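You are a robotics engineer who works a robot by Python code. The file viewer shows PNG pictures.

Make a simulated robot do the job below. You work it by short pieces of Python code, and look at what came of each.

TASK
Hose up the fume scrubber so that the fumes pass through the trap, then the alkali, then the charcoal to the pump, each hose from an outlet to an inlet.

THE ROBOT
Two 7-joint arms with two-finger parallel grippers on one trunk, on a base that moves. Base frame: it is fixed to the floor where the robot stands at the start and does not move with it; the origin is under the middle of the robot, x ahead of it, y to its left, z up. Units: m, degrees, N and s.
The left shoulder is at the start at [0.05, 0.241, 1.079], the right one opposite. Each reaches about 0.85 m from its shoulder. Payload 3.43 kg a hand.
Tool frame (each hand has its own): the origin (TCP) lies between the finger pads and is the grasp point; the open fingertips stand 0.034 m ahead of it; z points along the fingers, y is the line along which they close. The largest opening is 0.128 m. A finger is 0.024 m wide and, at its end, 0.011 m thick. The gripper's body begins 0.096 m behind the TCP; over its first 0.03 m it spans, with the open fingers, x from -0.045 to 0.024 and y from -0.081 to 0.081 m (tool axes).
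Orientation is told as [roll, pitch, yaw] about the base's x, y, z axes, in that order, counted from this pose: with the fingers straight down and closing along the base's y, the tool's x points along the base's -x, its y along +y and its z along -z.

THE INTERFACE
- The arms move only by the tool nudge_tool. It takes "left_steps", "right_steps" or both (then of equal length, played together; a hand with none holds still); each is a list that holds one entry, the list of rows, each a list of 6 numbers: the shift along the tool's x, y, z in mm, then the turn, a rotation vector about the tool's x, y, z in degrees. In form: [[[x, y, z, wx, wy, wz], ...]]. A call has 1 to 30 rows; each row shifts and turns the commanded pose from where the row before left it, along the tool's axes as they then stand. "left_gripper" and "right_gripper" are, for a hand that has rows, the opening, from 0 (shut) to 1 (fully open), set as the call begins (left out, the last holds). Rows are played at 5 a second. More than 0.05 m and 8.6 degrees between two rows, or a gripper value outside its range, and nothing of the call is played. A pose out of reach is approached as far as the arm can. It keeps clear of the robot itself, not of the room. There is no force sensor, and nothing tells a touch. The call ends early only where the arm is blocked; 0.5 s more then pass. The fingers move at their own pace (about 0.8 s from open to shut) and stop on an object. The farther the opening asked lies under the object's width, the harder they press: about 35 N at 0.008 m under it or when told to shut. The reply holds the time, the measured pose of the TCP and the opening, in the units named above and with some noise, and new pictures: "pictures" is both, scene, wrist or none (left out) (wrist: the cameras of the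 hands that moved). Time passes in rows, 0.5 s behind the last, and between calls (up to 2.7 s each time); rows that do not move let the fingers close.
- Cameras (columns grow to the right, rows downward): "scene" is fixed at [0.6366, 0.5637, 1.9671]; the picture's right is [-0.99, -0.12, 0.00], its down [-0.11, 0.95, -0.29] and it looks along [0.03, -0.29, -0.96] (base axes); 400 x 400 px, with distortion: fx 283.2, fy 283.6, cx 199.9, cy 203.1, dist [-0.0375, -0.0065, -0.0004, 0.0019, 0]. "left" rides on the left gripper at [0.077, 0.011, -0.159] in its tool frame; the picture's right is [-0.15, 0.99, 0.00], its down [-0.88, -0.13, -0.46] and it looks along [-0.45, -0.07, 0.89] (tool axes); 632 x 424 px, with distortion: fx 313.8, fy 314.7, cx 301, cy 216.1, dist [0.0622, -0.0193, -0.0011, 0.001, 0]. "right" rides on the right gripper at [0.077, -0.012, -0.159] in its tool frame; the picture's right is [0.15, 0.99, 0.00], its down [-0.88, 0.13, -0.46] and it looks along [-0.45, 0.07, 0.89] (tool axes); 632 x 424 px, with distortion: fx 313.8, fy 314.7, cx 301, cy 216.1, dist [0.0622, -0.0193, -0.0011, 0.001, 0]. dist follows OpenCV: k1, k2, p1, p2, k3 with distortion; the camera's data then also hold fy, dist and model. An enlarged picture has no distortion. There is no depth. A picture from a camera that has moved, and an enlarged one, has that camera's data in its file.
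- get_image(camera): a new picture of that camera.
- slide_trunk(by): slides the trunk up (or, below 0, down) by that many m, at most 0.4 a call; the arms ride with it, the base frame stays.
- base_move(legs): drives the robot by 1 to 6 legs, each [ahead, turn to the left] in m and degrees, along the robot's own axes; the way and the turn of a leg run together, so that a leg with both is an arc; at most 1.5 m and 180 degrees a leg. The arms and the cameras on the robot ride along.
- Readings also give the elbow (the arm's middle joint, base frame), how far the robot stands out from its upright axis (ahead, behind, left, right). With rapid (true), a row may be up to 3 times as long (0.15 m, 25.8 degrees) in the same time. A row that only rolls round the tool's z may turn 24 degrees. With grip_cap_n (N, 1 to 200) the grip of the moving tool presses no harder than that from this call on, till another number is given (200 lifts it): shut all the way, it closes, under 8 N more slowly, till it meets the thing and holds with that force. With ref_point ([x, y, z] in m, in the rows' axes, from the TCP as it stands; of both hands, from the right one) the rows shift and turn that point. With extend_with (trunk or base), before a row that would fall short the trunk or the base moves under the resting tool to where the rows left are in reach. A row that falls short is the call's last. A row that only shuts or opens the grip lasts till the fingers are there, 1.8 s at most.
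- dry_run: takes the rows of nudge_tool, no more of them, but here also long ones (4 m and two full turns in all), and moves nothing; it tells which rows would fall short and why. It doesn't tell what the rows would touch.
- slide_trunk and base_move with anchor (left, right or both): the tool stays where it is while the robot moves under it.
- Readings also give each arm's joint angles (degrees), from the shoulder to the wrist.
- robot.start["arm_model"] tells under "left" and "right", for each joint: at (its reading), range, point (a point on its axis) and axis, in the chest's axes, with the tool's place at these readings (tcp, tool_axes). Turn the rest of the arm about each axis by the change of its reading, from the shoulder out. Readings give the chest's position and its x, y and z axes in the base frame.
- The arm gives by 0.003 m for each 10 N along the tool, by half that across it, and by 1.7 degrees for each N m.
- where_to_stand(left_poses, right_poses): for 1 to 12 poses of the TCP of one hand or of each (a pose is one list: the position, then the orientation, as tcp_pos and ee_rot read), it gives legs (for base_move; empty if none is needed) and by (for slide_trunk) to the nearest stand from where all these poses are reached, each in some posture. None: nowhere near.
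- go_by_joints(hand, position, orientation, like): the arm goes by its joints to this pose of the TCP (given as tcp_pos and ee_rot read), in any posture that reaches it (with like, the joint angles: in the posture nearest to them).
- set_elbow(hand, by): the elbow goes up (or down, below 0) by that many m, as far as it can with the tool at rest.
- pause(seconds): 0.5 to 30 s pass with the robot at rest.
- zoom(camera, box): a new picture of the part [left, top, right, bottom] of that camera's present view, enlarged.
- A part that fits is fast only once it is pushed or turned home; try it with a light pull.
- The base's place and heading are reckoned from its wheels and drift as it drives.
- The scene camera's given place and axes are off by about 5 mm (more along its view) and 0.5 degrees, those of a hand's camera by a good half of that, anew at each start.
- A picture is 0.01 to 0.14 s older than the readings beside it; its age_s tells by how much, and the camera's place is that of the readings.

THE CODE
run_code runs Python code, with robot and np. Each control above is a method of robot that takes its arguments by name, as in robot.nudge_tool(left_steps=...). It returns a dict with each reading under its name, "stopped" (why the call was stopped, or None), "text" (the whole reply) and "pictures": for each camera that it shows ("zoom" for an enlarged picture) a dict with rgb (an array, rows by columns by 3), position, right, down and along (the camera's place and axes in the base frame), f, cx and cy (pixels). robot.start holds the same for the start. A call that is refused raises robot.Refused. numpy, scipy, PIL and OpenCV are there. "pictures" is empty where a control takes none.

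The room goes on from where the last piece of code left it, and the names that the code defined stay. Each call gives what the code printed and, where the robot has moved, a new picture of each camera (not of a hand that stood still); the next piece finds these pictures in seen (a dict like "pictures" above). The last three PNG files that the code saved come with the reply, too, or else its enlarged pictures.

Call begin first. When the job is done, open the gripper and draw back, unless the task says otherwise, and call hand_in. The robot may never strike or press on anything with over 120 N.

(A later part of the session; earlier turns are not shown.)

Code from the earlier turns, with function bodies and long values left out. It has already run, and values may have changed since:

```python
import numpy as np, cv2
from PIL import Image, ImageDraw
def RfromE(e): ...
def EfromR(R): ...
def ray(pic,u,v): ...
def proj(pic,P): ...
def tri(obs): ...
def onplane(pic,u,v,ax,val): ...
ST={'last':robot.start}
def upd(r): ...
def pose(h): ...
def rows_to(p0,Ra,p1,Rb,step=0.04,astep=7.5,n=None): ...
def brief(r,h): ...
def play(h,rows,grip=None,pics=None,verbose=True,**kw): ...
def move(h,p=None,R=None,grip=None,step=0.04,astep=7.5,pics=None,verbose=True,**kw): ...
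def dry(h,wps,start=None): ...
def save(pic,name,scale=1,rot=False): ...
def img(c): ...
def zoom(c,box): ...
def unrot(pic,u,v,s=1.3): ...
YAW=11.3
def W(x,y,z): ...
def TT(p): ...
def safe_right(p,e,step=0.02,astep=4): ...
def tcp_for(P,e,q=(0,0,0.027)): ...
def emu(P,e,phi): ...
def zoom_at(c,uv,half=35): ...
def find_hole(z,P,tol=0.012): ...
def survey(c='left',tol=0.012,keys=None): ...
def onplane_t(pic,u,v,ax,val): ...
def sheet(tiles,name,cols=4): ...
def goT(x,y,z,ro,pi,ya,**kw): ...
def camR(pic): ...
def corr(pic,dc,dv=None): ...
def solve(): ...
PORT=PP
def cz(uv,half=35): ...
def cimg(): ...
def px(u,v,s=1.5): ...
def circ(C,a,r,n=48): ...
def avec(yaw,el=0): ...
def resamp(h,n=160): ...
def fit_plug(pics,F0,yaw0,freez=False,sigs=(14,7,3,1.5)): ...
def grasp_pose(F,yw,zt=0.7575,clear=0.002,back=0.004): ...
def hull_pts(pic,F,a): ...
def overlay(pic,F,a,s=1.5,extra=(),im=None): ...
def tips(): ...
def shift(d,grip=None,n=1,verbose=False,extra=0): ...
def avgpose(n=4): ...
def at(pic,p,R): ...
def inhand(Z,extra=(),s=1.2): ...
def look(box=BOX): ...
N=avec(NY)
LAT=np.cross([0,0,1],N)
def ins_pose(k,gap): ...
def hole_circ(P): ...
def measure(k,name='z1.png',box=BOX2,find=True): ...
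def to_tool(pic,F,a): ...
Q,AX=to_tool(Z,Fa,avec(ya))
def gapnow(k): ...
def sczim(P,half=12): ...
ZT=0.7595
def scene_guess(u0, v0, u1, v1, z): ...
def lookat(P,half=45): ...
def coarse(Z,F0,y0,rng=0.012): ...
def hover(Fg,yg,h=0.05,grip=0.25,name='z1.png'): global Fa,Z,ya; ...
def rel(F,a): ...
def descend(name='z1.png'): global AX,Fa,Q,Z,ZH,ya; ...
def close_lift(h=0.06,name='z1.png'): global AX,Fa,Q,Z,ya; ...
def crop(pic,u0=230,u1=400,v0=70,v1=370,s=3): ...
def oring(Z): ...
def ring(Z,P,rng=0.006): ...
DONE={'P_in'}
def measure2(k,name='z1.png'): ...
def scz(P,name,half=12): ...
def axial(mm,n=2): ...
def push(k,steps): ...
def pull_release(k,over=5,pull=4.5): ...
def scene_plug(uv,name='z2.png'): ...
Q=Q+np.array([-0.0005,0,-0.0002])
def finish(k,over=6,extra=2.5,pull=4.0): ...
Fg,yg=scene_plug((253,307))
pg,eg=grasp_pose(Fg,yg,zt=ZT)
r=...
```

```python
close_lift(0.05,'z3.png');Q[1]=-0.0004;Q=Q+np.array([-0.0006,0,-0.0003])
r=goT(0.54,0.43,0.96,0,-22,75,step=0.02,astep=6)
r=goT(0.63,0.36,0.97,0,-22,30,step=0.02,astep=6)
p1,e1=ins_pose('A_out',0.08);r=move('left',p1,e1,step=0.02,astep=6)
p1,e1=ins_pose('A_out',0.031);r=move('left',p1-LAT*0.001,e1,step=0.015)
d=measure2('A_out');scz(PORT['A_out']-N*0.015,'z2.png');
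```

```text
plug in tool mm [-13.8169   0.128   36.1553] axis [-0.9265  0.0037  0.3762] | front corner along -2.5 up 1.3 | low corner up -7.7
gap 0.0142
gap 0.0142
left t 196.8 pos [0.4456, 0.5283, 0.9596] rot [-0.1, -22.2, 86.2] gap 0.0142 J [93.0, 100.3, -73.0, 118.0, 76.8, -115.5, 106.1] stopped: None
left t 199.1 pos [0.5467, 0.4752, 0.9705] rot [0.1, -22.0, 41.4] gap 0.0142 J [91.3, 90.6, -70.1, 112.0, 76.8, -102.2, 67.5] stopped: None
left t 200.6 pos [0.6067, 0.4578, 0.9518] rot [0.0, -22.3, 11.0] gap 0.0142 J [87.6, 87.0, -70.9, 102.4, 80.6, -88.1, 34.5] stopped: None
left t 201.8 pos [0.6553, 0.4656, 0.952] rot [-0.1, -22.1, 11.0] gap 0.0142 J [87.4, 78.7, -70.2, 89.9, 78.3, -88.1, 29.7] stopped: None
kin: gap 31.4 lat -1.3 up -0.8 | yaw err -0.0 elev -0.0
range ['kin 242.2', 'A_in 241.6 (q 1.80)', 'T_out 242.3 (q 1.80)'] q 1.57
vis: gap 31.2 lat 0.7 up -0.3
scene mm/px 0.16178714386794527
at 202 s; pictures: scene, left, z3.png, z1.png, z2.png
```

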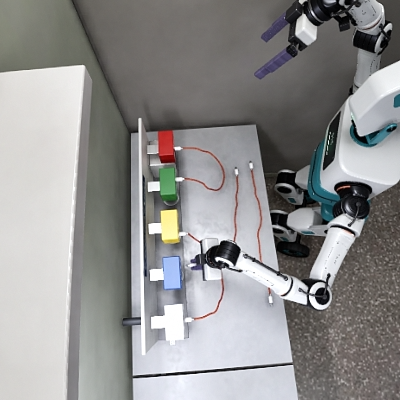

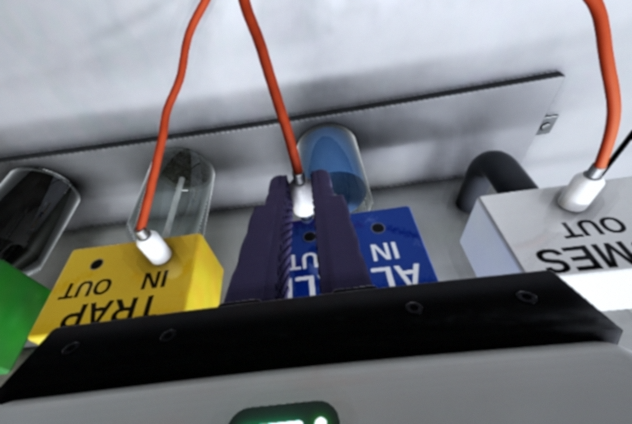

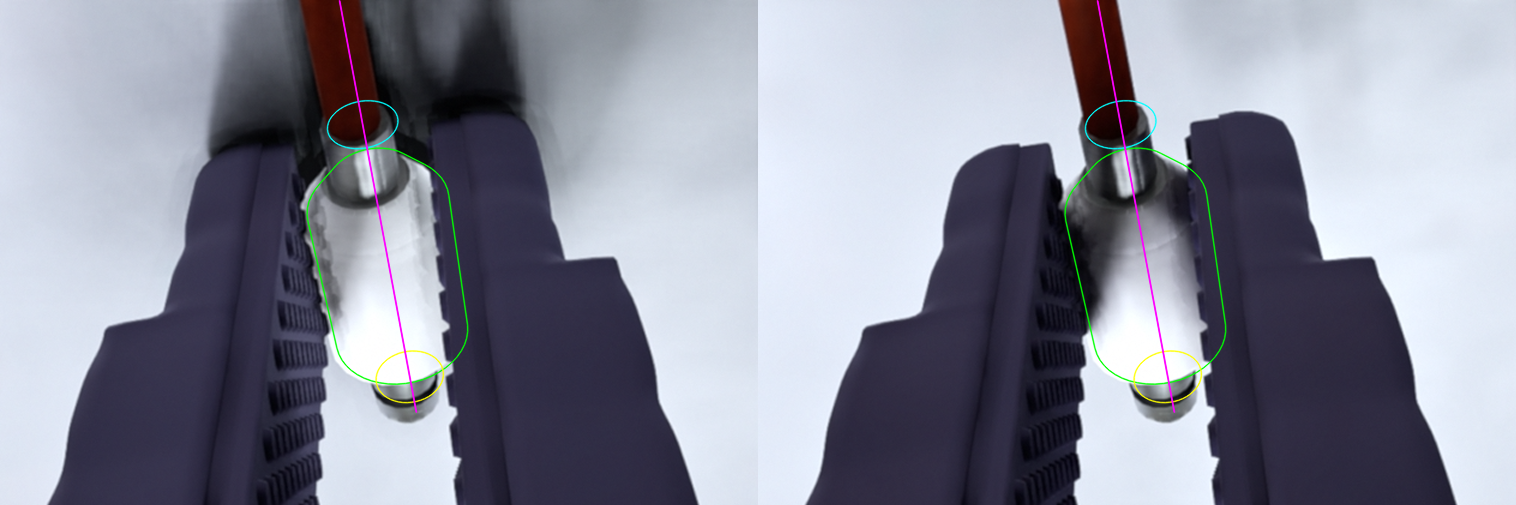

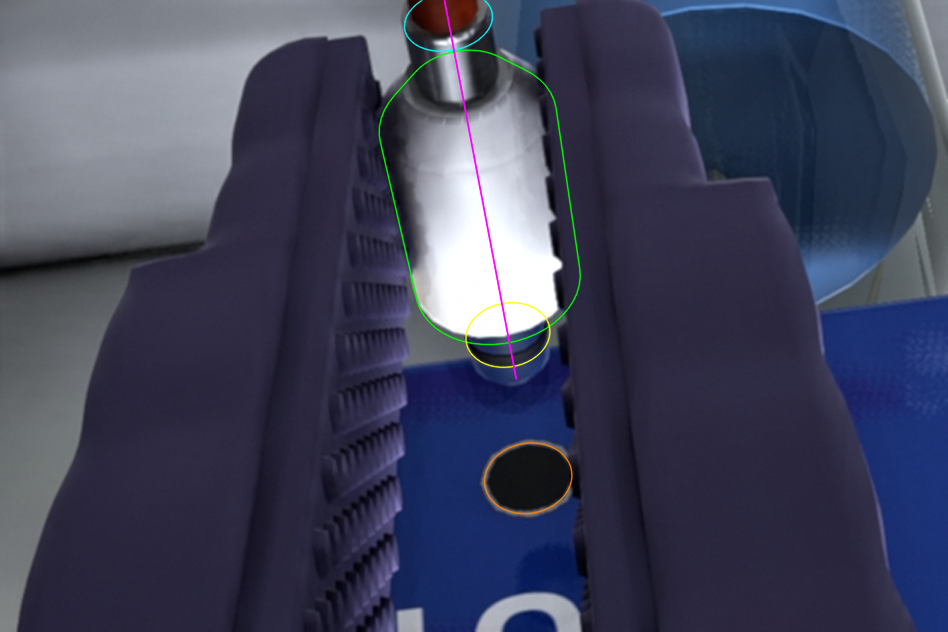

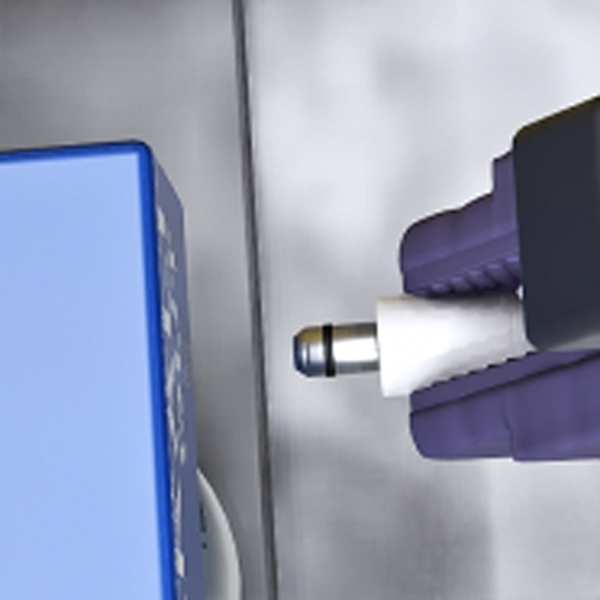

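```python
Q=Q-np.array([-0.0006,0,-0.0003])
shift(-LAT*0.0007+N*0.004+[0,0,0.0009],n=2)
d=measure2('A_out','z2.png')
if abs(d@LAT)<0.001 and abs(d[2])<0.0013:
    g=-d@N*1000
    ims=push('A_out',[g-16,7,5,4,3,3]);sheet(ims,'z1.png',3)
```

```text
kin: gap 25.9 lat -2.4 up 0.7 | yaw err -0.0 elev -0.0
range ['kin 237.7', 'A_in 239.6 (q 1.80)', 'T_out 240.3 (q 1.80)'] q 1.65
vis: gap 27.5 lat 0.1 up 0.8
11.453542067035084 [15.3204 -1.7289 -0.8307] [ -0.3 -22.   10.9] 0.0142
7 [ 8.8723 -0.432   1.1684] [ -0.2 -22.   11. ] 0.0142
5 [ 4.7295 -1.5772 -0.9157] [ -0.1 -21.6  11.1] 0.0142
4 [ 3.7552 -0.8135  0.5932] [ -0.1 -21.4  11. ] 0.0141
3 [ 0.5403 -0.5237  0.0932] [ -0.1 -21.4  11. ] 0.0141
3 [-0.3077 -1.9311 -0.2976] [ -0.1 -21.2  11. ] 0.0141
at 209 s; pictures: scene, left, z2.png, z1.png
```

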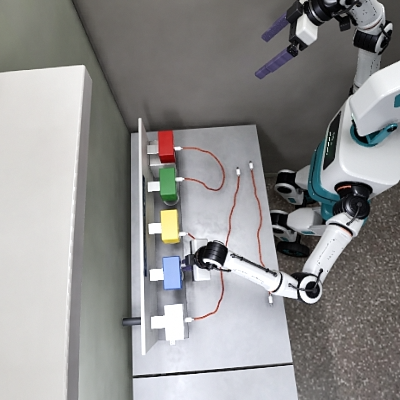

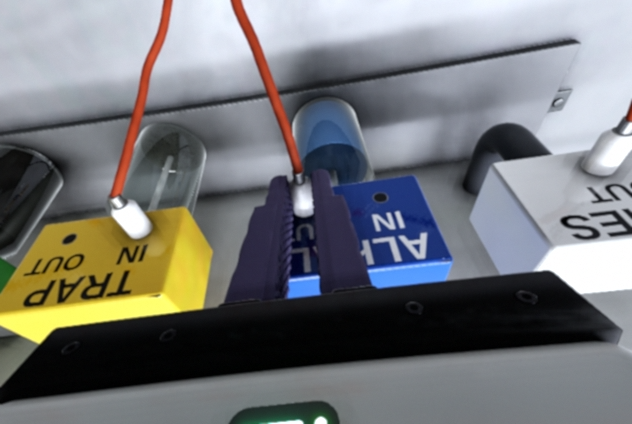

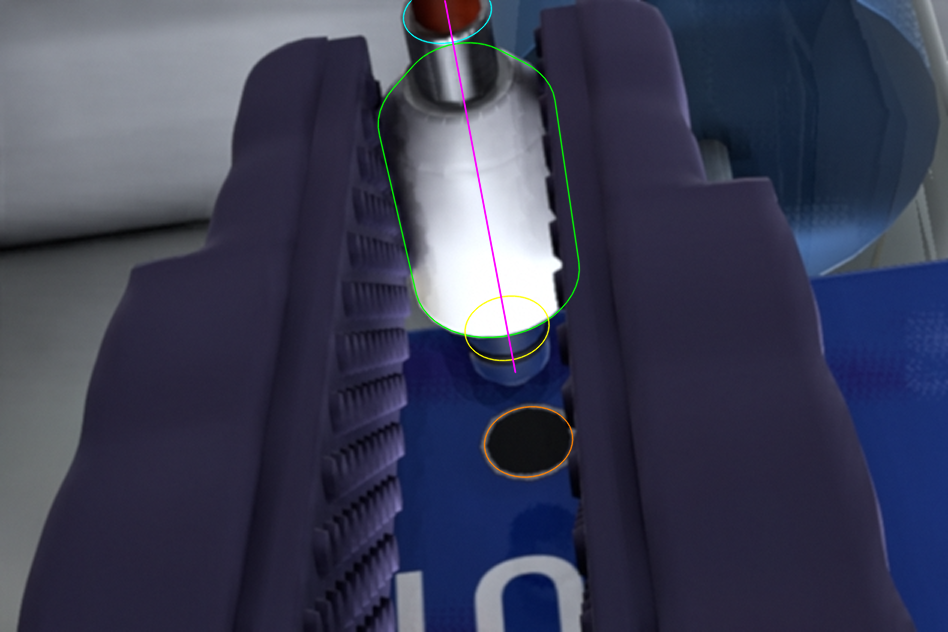

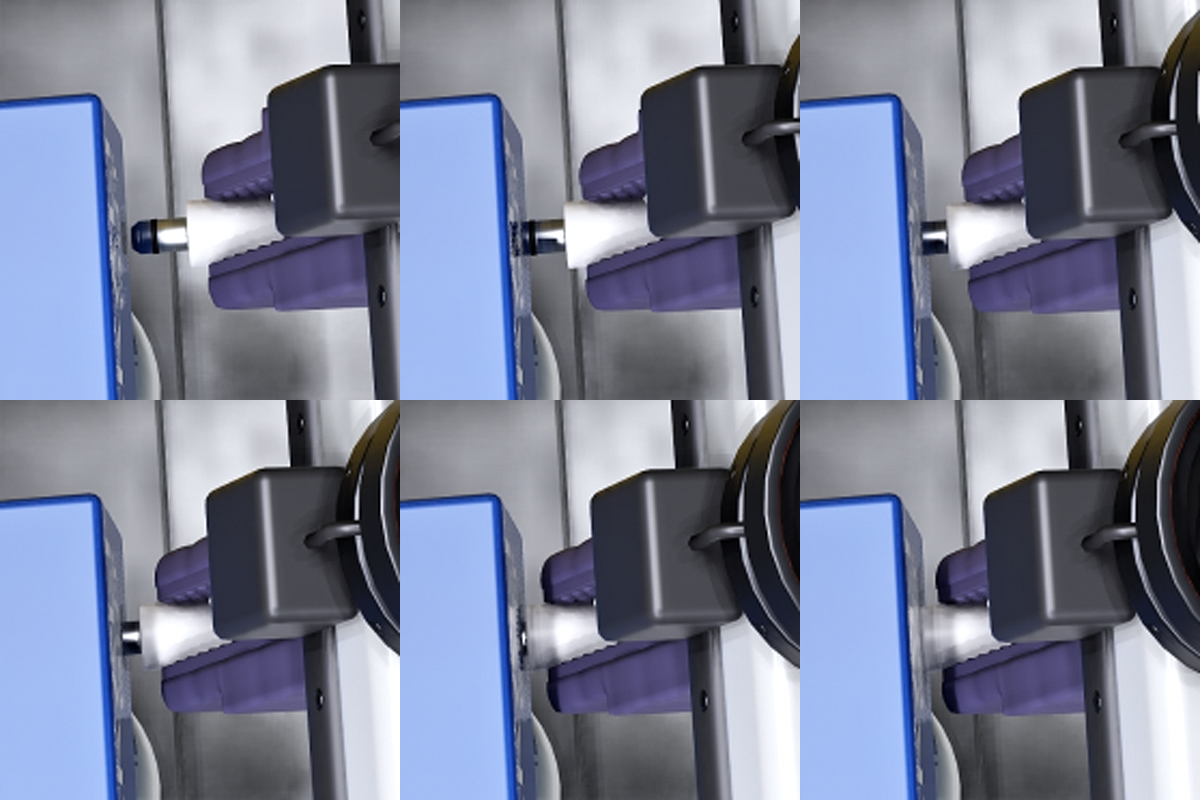

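```python
finish('A_out')
Fg,yg=scene_plug((238,171))
pg,eg=grasp_pose(Fg,yg,zt=ZT)
r=dry('left',[(W(0.58,0.1,1.0),[0,-22,YAW-45]),(pg+[0,0,0.14],eg),(pg,eg),(W(0.54,-0.02,0.95),eg),ins_pose('C_in',0.08),ins_pose('C_in',-0.008)])
```

```text
2.5 [-0.6169 -1.8655 -0.3788] [  0.  -20.8  11. ] 0.0141
-12.5 [-0.4352 -2.1188 -0.6556] [  0.  -22.6  11.1] 0.0141
11.5 [-1.9698 -1.9371  0.0137] [ -0.3 -21.   10.9] 0.0141
released [-1.8727 -1.9648  0.0217] [ -0.1 -21.9  11. ]
left t 216.1 pos [0.6273, 0.4599, 1.0029] rot [-0.1, -22.0, 11.1] gap 0.0322 J [92.3, 80.2, -66.3, 93.9, 80.0, -97.2, 31.1] stopped: None
scene plug [ 0.5141 -0.0973  0.7675] -89.19362580022037
every row is in reach
at 216 s; pictures: scene, left, z1.png, z2.png
```

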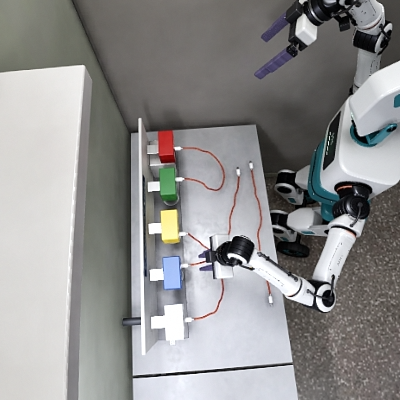

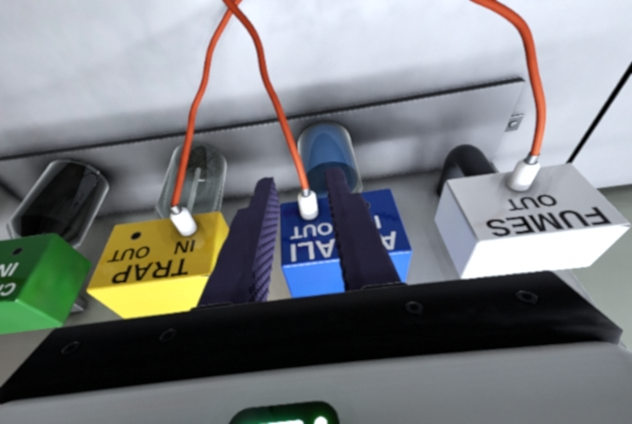

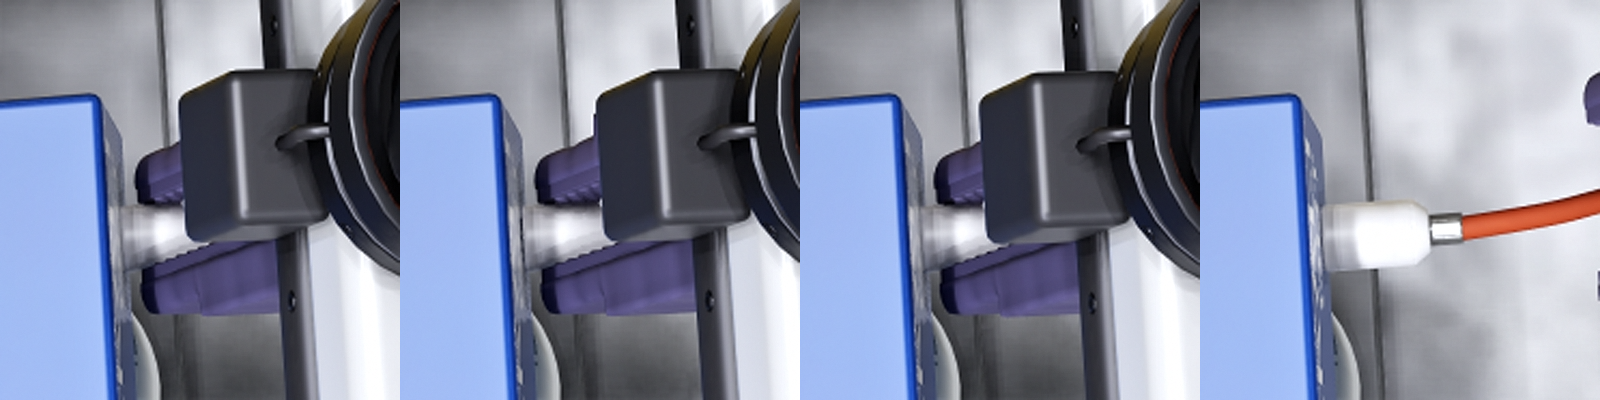

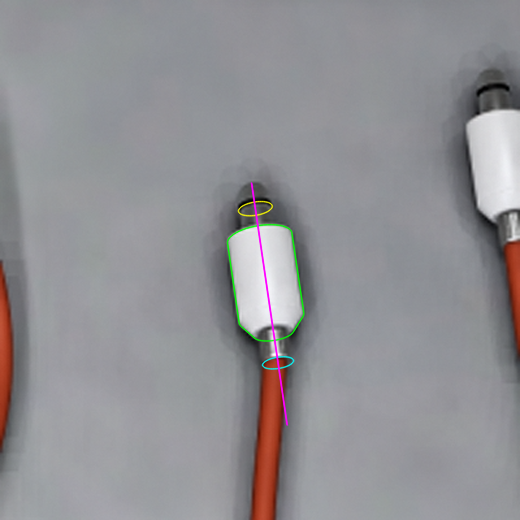

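```python
goT(0.58,0.1,1.0,0,-22,-45,step=0.03,astep=6)
r=move('left',pg+[0,0,0.14],eg,step=0.03,astep=6)
hover(Fg,yg)
```

```text
left t 218.3 pos [0.5478, 0.2106, 0.9997] rot [0.0, -22.4, -34.0] gap 0.0322 J [94.9, 68.2, -66.9, 120.5, 95.0, -93.2, 28.7] stopped: None
left t 220.4 pos [0.5158, 0.0342, 0.9375] rot [-0.4, -21.9, -77.7] gap 0.0322 J [87.6, 43.0, -72.5, 114.3, 94.2, -83.3, 3.1] stopped: None
left t 221.8 pos [0.5207, 0.0314, 0.8457] rot [0.1, -21.9, -77.8] gap 0.0322 J [78.4, 43.9, -79.3, 115.6, 82.7, -74.1, 2.2] stopped: None
elbow [0.4976 0.3152 1.0367]
[ 0.5109 -0.1012  0.7675] -89.49096442024799
at 222 s; pictures: scene, left, z1.png
```

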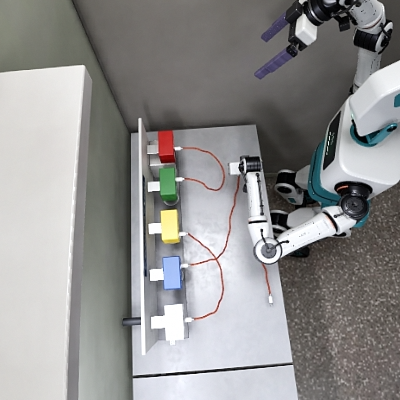

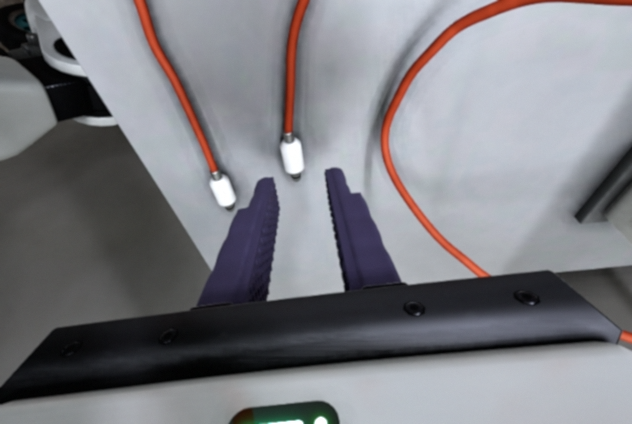

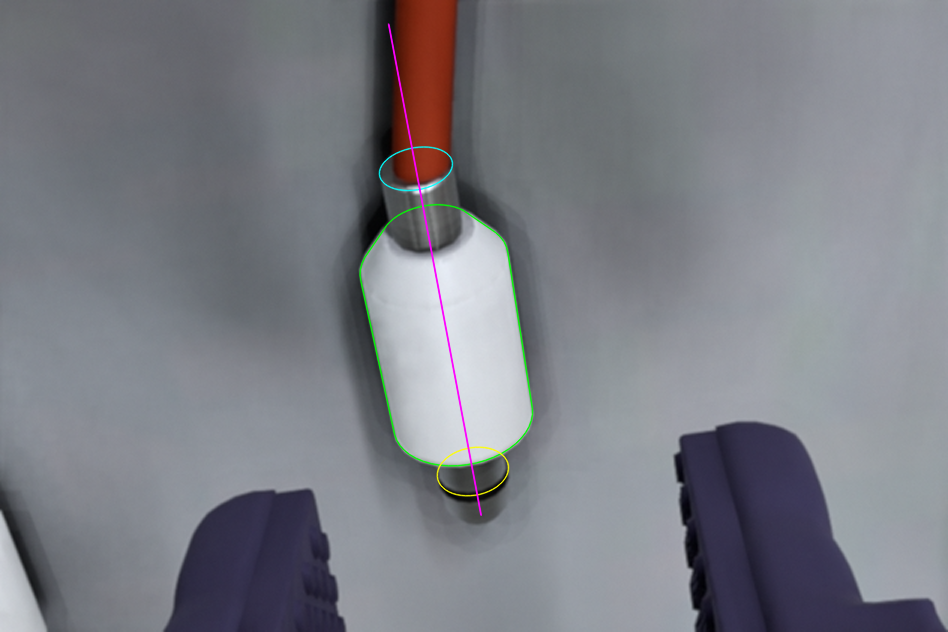

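```python
descend()
```

```text
left t 224.8 pos [0.5165, 0.0241, 0.7965] rot [0.1, -22.0, -78.2] gap 0.0323 J [72.9, 42.8, -82.4, 114.5, 76.2, -69.4, 1.8] stopped: None
[ 0.5104 -0.1031  0.7675] -89.4161685219695 want [ 0.51   -0.0769  0.7958] is [ 0.5112 -0.0776  0.7964]
plug in tool mm [-12.8531  -1.1769  36.3607] axis [-0.9272 -0.0009  0.3746] | front corner along -1.7 up 1.9 | low corner up -7.1
at 225 s; pictures: scene, left, z1.png
```

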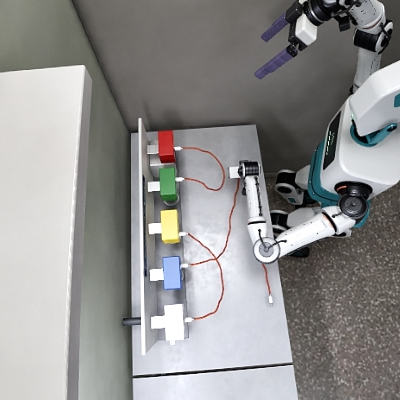

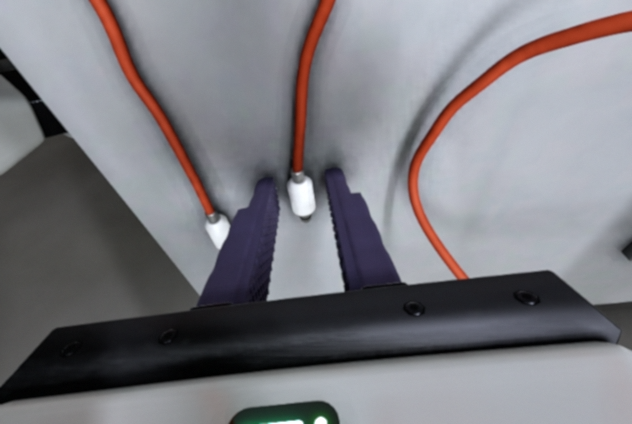

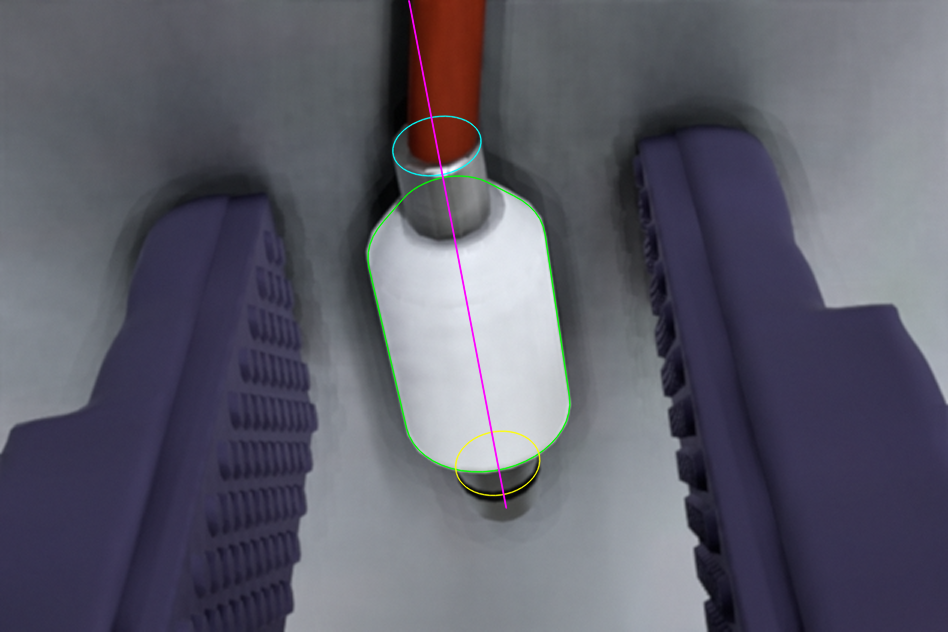

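```python
close_lift(0.04,'z3.png');Q[1]=-0.0004;Q=Q+np.array([-0.0004,0,-0.0002])
r=goT(0.54,0.03,0.95,0,-22,-65,step=0.02,astep=6)
r=goT(0.63,0.06,0.965,0,-22,-20,step=0.02,astep=6)
p1,e1=ins_pose('C_in',0.08);r=move('left',p1,e1,step=0.02,astep=6)
p1,e1=ins_pose('C_in',0.031);r=move('left',p1-LAT*0.001,e1,step=0.015)
d=measure2('C_in');scz(PORT['C_in']-N*0.015,'z2.png');
```

```text
plug in tool mm [-12.8585  -1.1751  36.3628] axis [-0.9272 -0.0008  0.3746] | front corner along -1.7 up 1.9 | low corner up -7.1
gap 0.0143
gap 0.0143
left t 230.9 pos [0.5243, 0.1335, 0.9504] rot [0.0, -21.5, -53.7] gap 0.0143 J [88.8, 60.1, -69.5, 124.1, 93.1, -86.2, 20.1] stopped: None
left t 233.0 pos [0.6076, 0.1826, 0.9645] rot [-0.2, -22.0, -9.1] gap 0.0143 J [92.3, 55.2, -73.0, 112.6, 80.1, -94.7, 55.6] stopped: None
left t 234.2 pos [0.6615, 0.1748, 0.9553] rot [-0.1, -21.9, 11.5] gap 0.0143 J [92.9, 44.7, -76.8, 98.5, 73.0, -98.2, 71.0] stopped: None
left t 236.0 pos [0.7119, 0.186, 0.9534] rot [-0.1, -22.2, 10.8] gap 0.0143 J [93.1, 41.2, -77.9, 86.1, 71.3, -94.3, 62.1] stopped: None
kin: gap 29.7 lat 0.9 up -0.1 | yaw err -0.3 elev 0.3
range ['kin 240.3', 'T_out 241.3 (q 1.79)'] q 1.80
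vis: gap 30.3 lat 2.0 up -0.4
scene mm/px 0.1751400079295643
at 236 s; pictures: scene, left, z3.png, z1.png, z2.png
```

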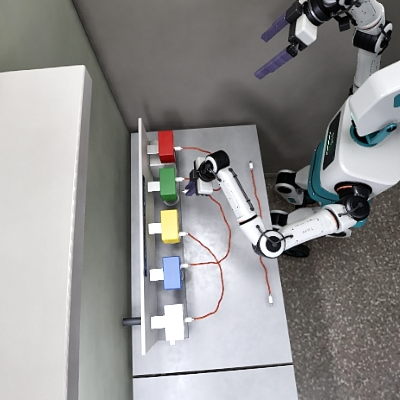

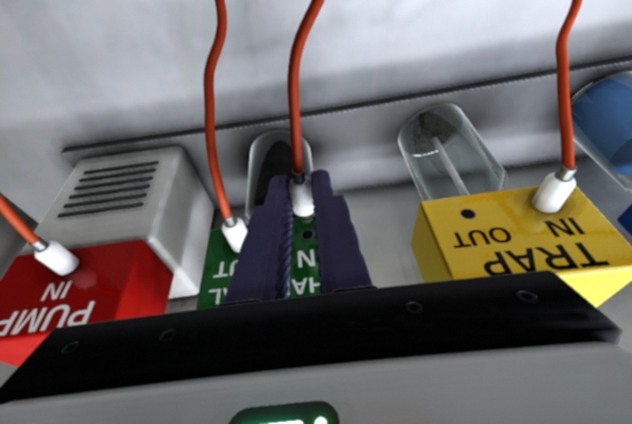

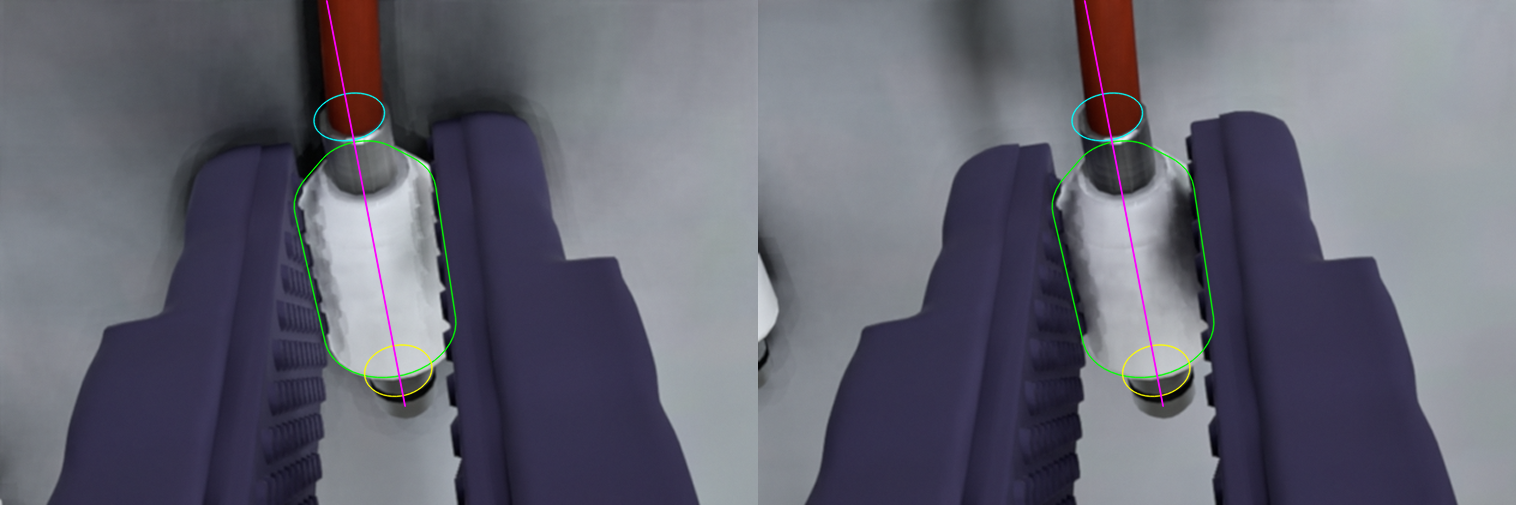

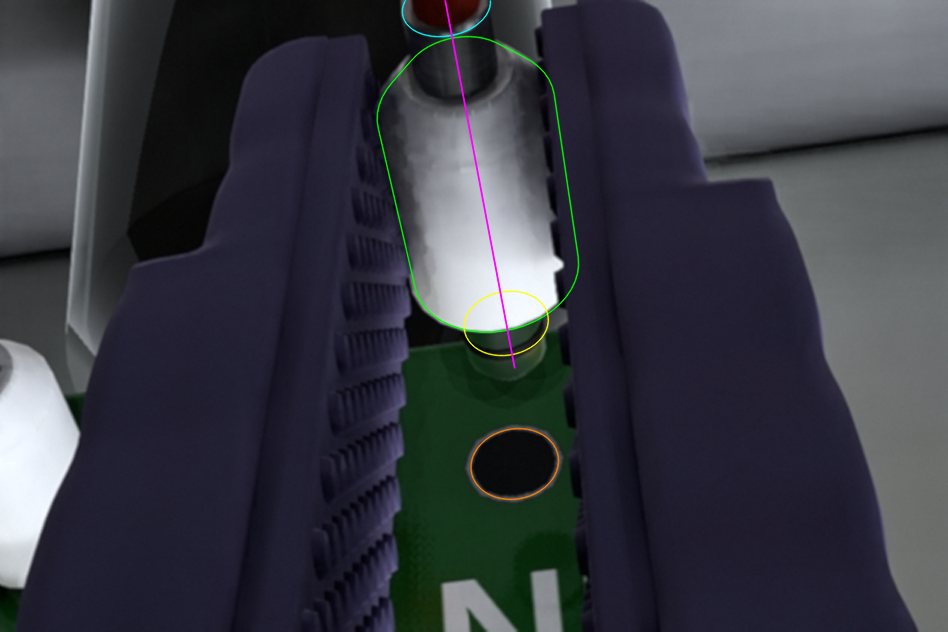

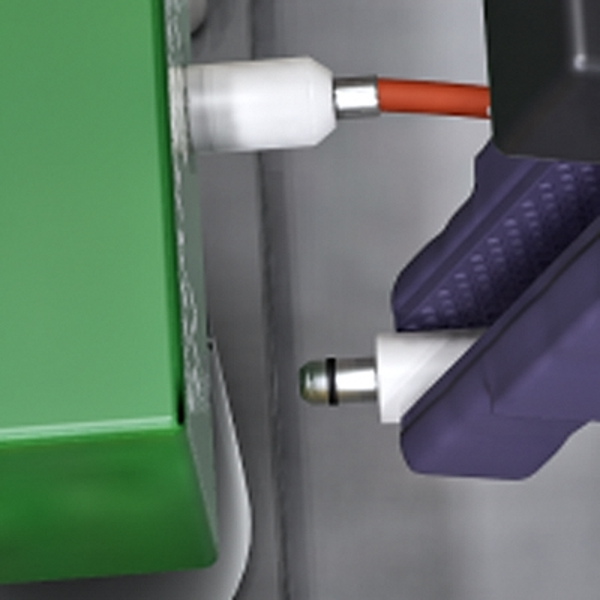

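```python
shift(-LAT*0.002+N*0.003+[0,0,0.0002],n=2)
d=measure2('C_in','z2.png')
if abs(d@LAT)<0.001 and abs(d[2])<0.0013:
    g=-d@N*1000
    ims=push('C_in',[g-16,7,5,4,3,3]);sheet(ims,'z1.png',3)
```

```text
kin: gap 27.6 lat -1.7 up -1.5 | yaw err -0.3 elev 0.3
range ['kin 238.7', 'T_out 238.7 (q 1.80)'] q 1.80
vis: gap 27.6 lat 0.5 up -0.6
11.609678446992458 [15.9236 -1.5368 -1.7121] [ -0.2 -22.3  10.9] 0.0143
7 [ 9.1114 -0.7919  0.1426] [ -0.2 -22.2  11. ] 0.0143
5 [ 5.9597 -2.0677  0.2056] [  0.  -21.9  10.9] 0.0143
4 [ 2.5969 -2.2369  0.1704] [  0.1 -21.6  11. ] 0.0143
3 [ 0.2839 -1.8281 -0.3296] [  0.1 -21.6  11.1] 0.0143
3 [ 0.1206 -1.9023 -0.2743] [  0.1 -21.5  10.8] 0.0143
at 243 s; pictures: scene, left, z2.png, z1.png
```

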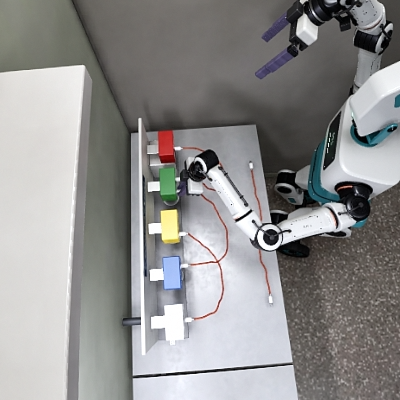

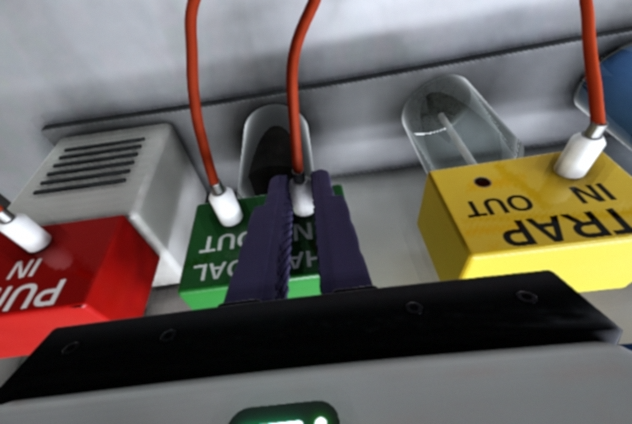

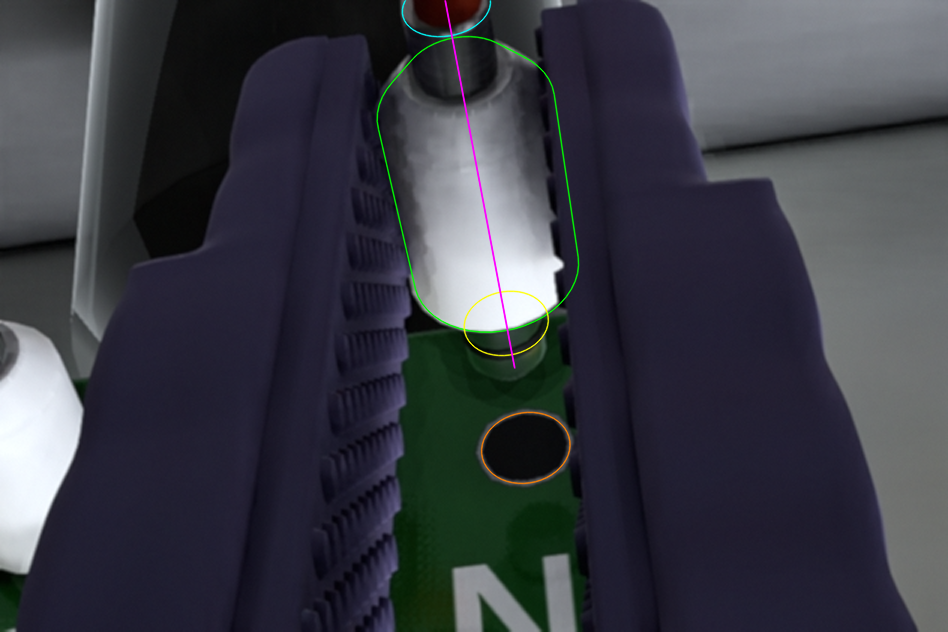

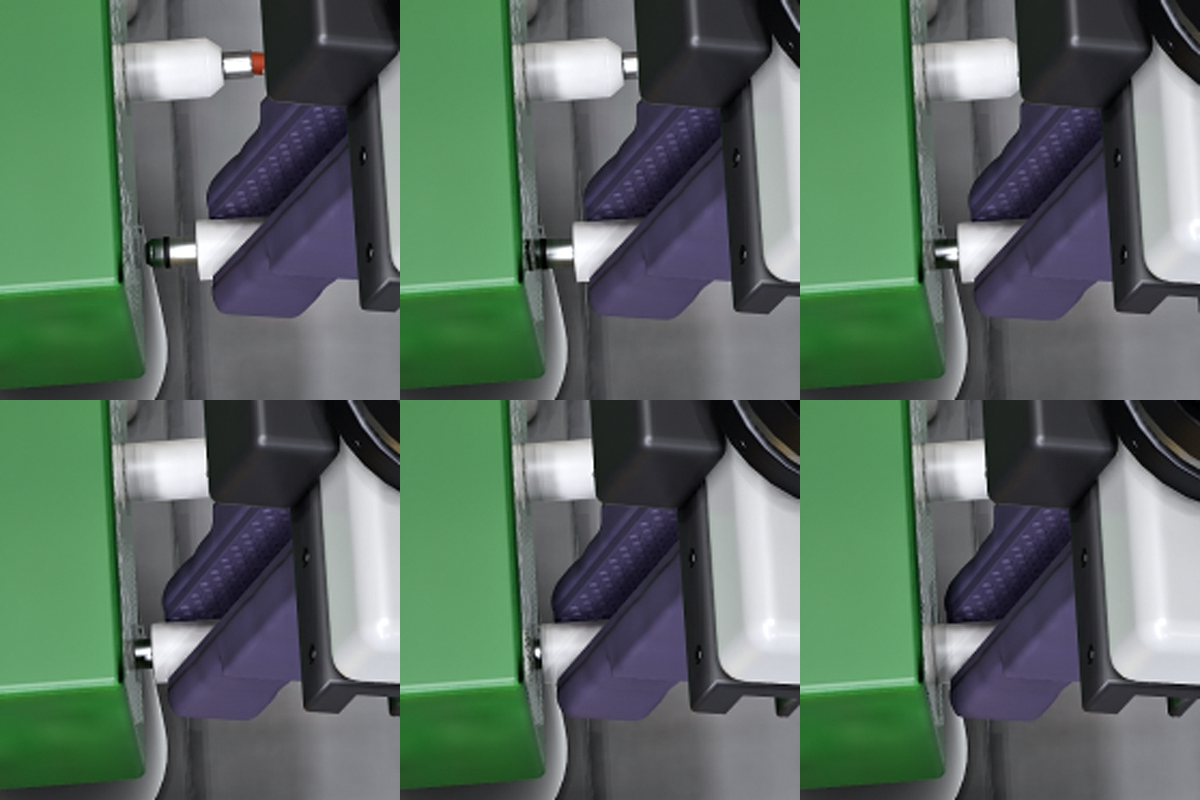

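```python
finish('C_in')
def over_seated(k,name):
    global Q,AX
    Q=np.array([-0.0135,-0.0004,0.035]);AX=np.array([-np.cos(np.radians(22)),0,np.sin(np.radians(22))])
    p1,e1=ins_pose(k,0.0);p1=p1-LAT*0.002
    move('left',p1-N*0.06+[0,0,0.05],e1,step=0.03,astep=6,grip=0.25,verbose=False)
    move('left',p1-N*0.012+[0,0,0.03],e1,step=0.015,verbose=False)
    move('left',p1-N*0.003,e1,step=0.01)
    Zs=look();p,R=pose('left');Image.fromarray(np.hstack([overlay(Zs,p+R@Q,R@AX,1.2),cv2.resize(sczim(PORT[k]-N*0.015),(509,509))])).save(name)
    print(*gapnow(k))
if 'C_in' in DONE: over_seated('P_in','z2.png')
```

```text
2.5 [ 0.075  -1.8768 -0.2084] [  0.2 -21.2  10.8] 0.0143
-12.5 [-0.2941 -2.6266 -0.5765] [ -0.1 -22.6  11. ] 0.0143
11.5 [-0.8691 -1.6914 -0.2194] [  0.2 -21.4  10.9] 0.0143
released [-1.4537 -1.5973 -0.9048] [  0.1 -22.1  10.9]
left t 249.5 pos [0.6823, 0.1767, 1.0027] rot [0.0, -22.3, 10.9] gap 0.0325 J [98.9, 41.3, -76.8, 89.9, 75.6, -100.5, 65.2] stopped: None
left t 253.5 pos [0.7755, 0.0004, 0.9534] rot [0.1, -21.9, 10.8] gap 0.0325 J [96.3, 0.1, -79.9, 35.7, 67.5, -88.4, 54.3] stopped: None
Traceback (most recent call last):
  File "code67", line 11, in <module>
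    if 'C_in' in DONE: over_seated('P_in','z2.png')
                       ~~~~~~~~~~~^^^^^^^^^^^^^^^^^
  File "code67", line 9, in over_seated
    Zs=look();p,R=pose('left');Image.fromarray(np.hstack([overlay(Zs,p+R@Q,R@AX,1.2),cv2.resize(sczim(PORT[k]-N*0.015),(509,509))])).save(name)
                                               ~~~~~~~~~^^^^^^^^^^^^^^^^^^^^^^^^^^^^^^^^^^^^^^^^^^^^^^^^^^^^^^^^^^^^^^^^^^^^^^^^^^^
ValueError: all the input array dimensions except for the concatenation axis must match exactly, but along dimension 0, the array at index 0 has size 505 and the array at index 1 has size 509
at 254 s; pictures: scene, left, z1.png
```

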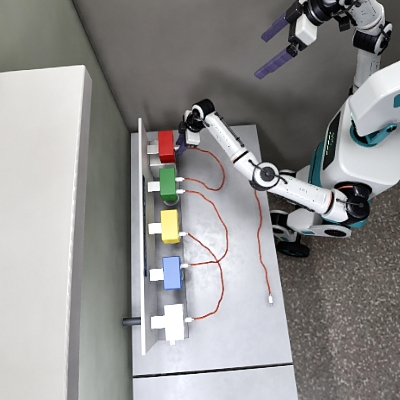

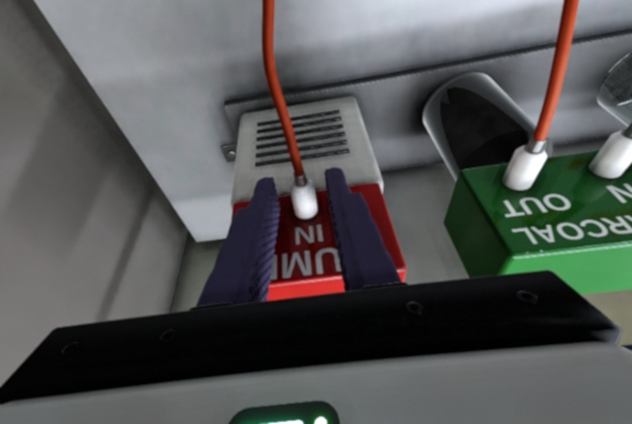

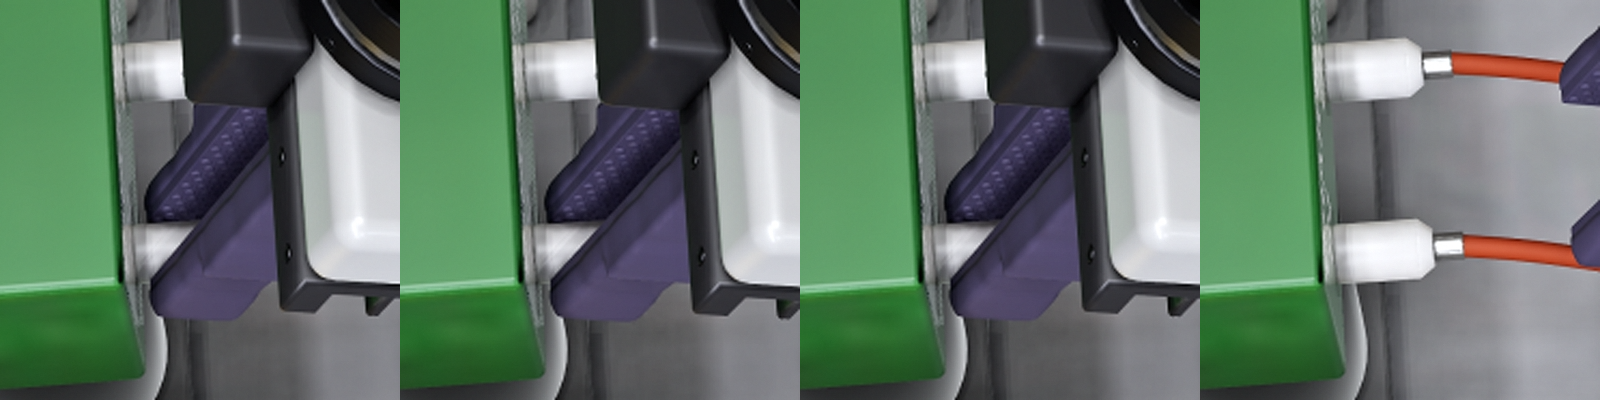

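```python
def seatview(k,name):
    Zs=look();p,R=pose('left');i=overlay(Zs,p+R@Q,R@AX,1.2)
    Image.fromarray(np.hstack([i,cv2.resize(sczim(PORT[k]-N*0.015),(i.shape[0],i.shape[0]))])).save(name);print(*gapnow(k))
seatview('P_in','z2.png')
```

```text
[ 3.0611 -2.5108  1.0746] [ -0.  -21.9  10.8]
at 255 s; pictures: scene, z2.png
```

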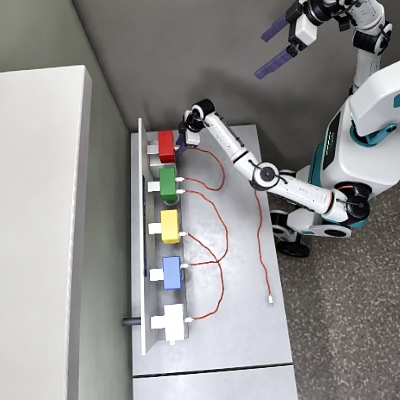

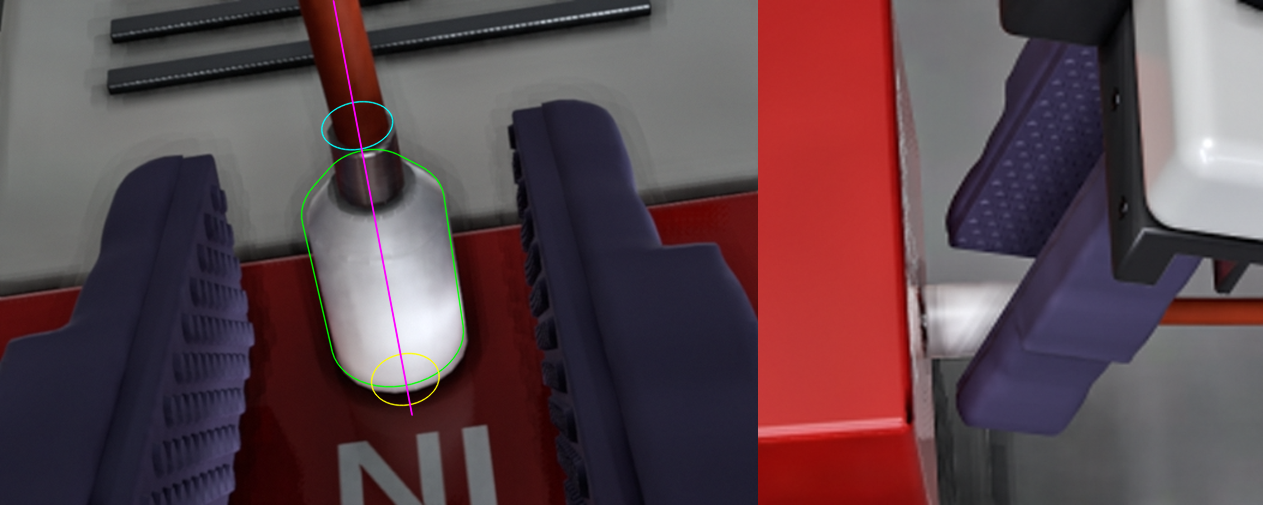

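```python
def repress(k,name):
    play('left',[[0]*6],grip=0.0,verbose=False);print('gap',ST['last']['left_finger_gap'],*gapnow(k))
    ims=push(k,[5,3.5]);axial(-6.5,3);ims.append(sczim(PORT[k]-N*0.015))
    play('left',[[0]*6],grip=0.25,verbose=False);print('released',*gapnow(k))
    shift(-N*0.012+[0,0,0.03],n=3)
    shift(-N*0.05+[0,0,0.02],n=3,verbose=True)
    ims.append(sczim(PORT[k]-N*0.015));sheet(ims,name,4)
shift(N*0.001+LAT*0.0003+[0,0,-0.0025],n=2)
repress('P_in','z1.png')
```

```text
gap 0.0147 [ 1.6315 -1.9134 -1.626 ] [  0.1 -21.9  10.8]
5 [ 1.259  -2.3526 -1.3369] [  0.2 -21.2  10.9] 0.0147
3.5 [ 1.0615 -2.4551 -1.3129] [  0.3 -20.8  10.7] 0.0147
released [-1.2691 -3.9061 -1.1911] [  0.  -22.2  11.1]
left t 261.2 pos [0.7181, -0.0114, 1.0012] rot [0.0, -22.2, 11.1] gap 0.0316 J [100.5, 6.4, -79.7, 56.0, 71.3, -97.3, 67.0] stopped: None
at 261 s; pictures: scene, left, z1.png
```

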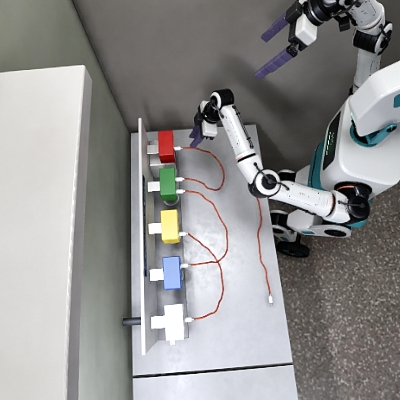

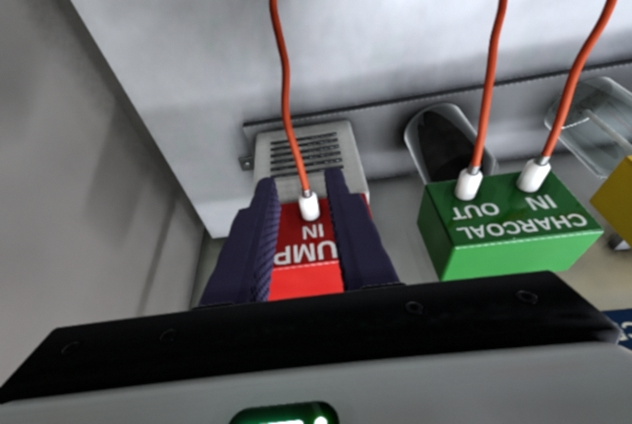

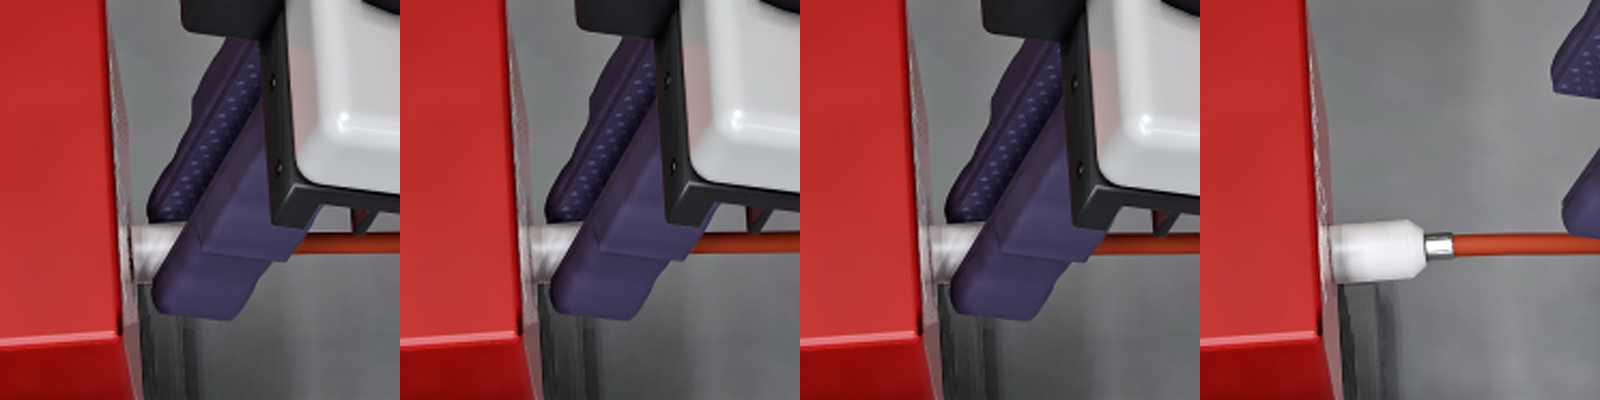

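```python
Fg,yg=scene_plug((251,165));Fg=Fg+W(-0.003,-0.005,0)
pg,eg=grasp_pose(Fg,yg,zt=ZT)
r=dry('left',[(W(0.58,-0.10,1.0),[0,-22,YAW-40]),(pg+[0,0,0.14],eg),(pg,eg),(W(0.50,0.05,0.95),[0,-22,YAW-70]),(W(0.62,0.15,0.97),[0,-22,YAW-20]),ins_pose('T_out',0.08),ins_pose('T_out',-0.008)])
if 'every row' in r['text']:
    goT(0.58,-0.10,1.0,0,-22,-40,step=0.03,astep=6)
    r=move('left',pg+[0,0,0.14],eg,step=0.03,astep=6)
    hover(Fg,yg)
```

```text
scene plug [ 0.4465 -0.1107  0.7675] -76.38337786655954
every row is in reach
left t 263.1 pos [0.5887, 0.0177, 1.0002] rot [-0.4, -22.0, -28.7] gap 0.0316 J [96.3, 30.0, -72.0, 101.8, 82.4, -95.7, 50.9] stopped: None
left t 265.0 pos [0.4458, -0.002, 0.9353] rot [0.1, -22.1, -65.5] gap 0.0316 J [87.4, 35.1, -70.9, 127.8, 86.1, -87.4, 36.0] stopped: None
left t 266.2 pos [0.4458, -0.002, 0.8468] rot [-0.1, -21.9, -64.7] gap 0.0316 J [78.0, 36.8, -80.6, 129.6, 71.2, -79.9, 36.3] stopped: None
elbow [0.5058 0.2806 1.0264]
[ 0.4453 -0.1286  0.7675] -90.32210949370332
at 267 s; pictures: scene, left, z2.png, z1.png
```

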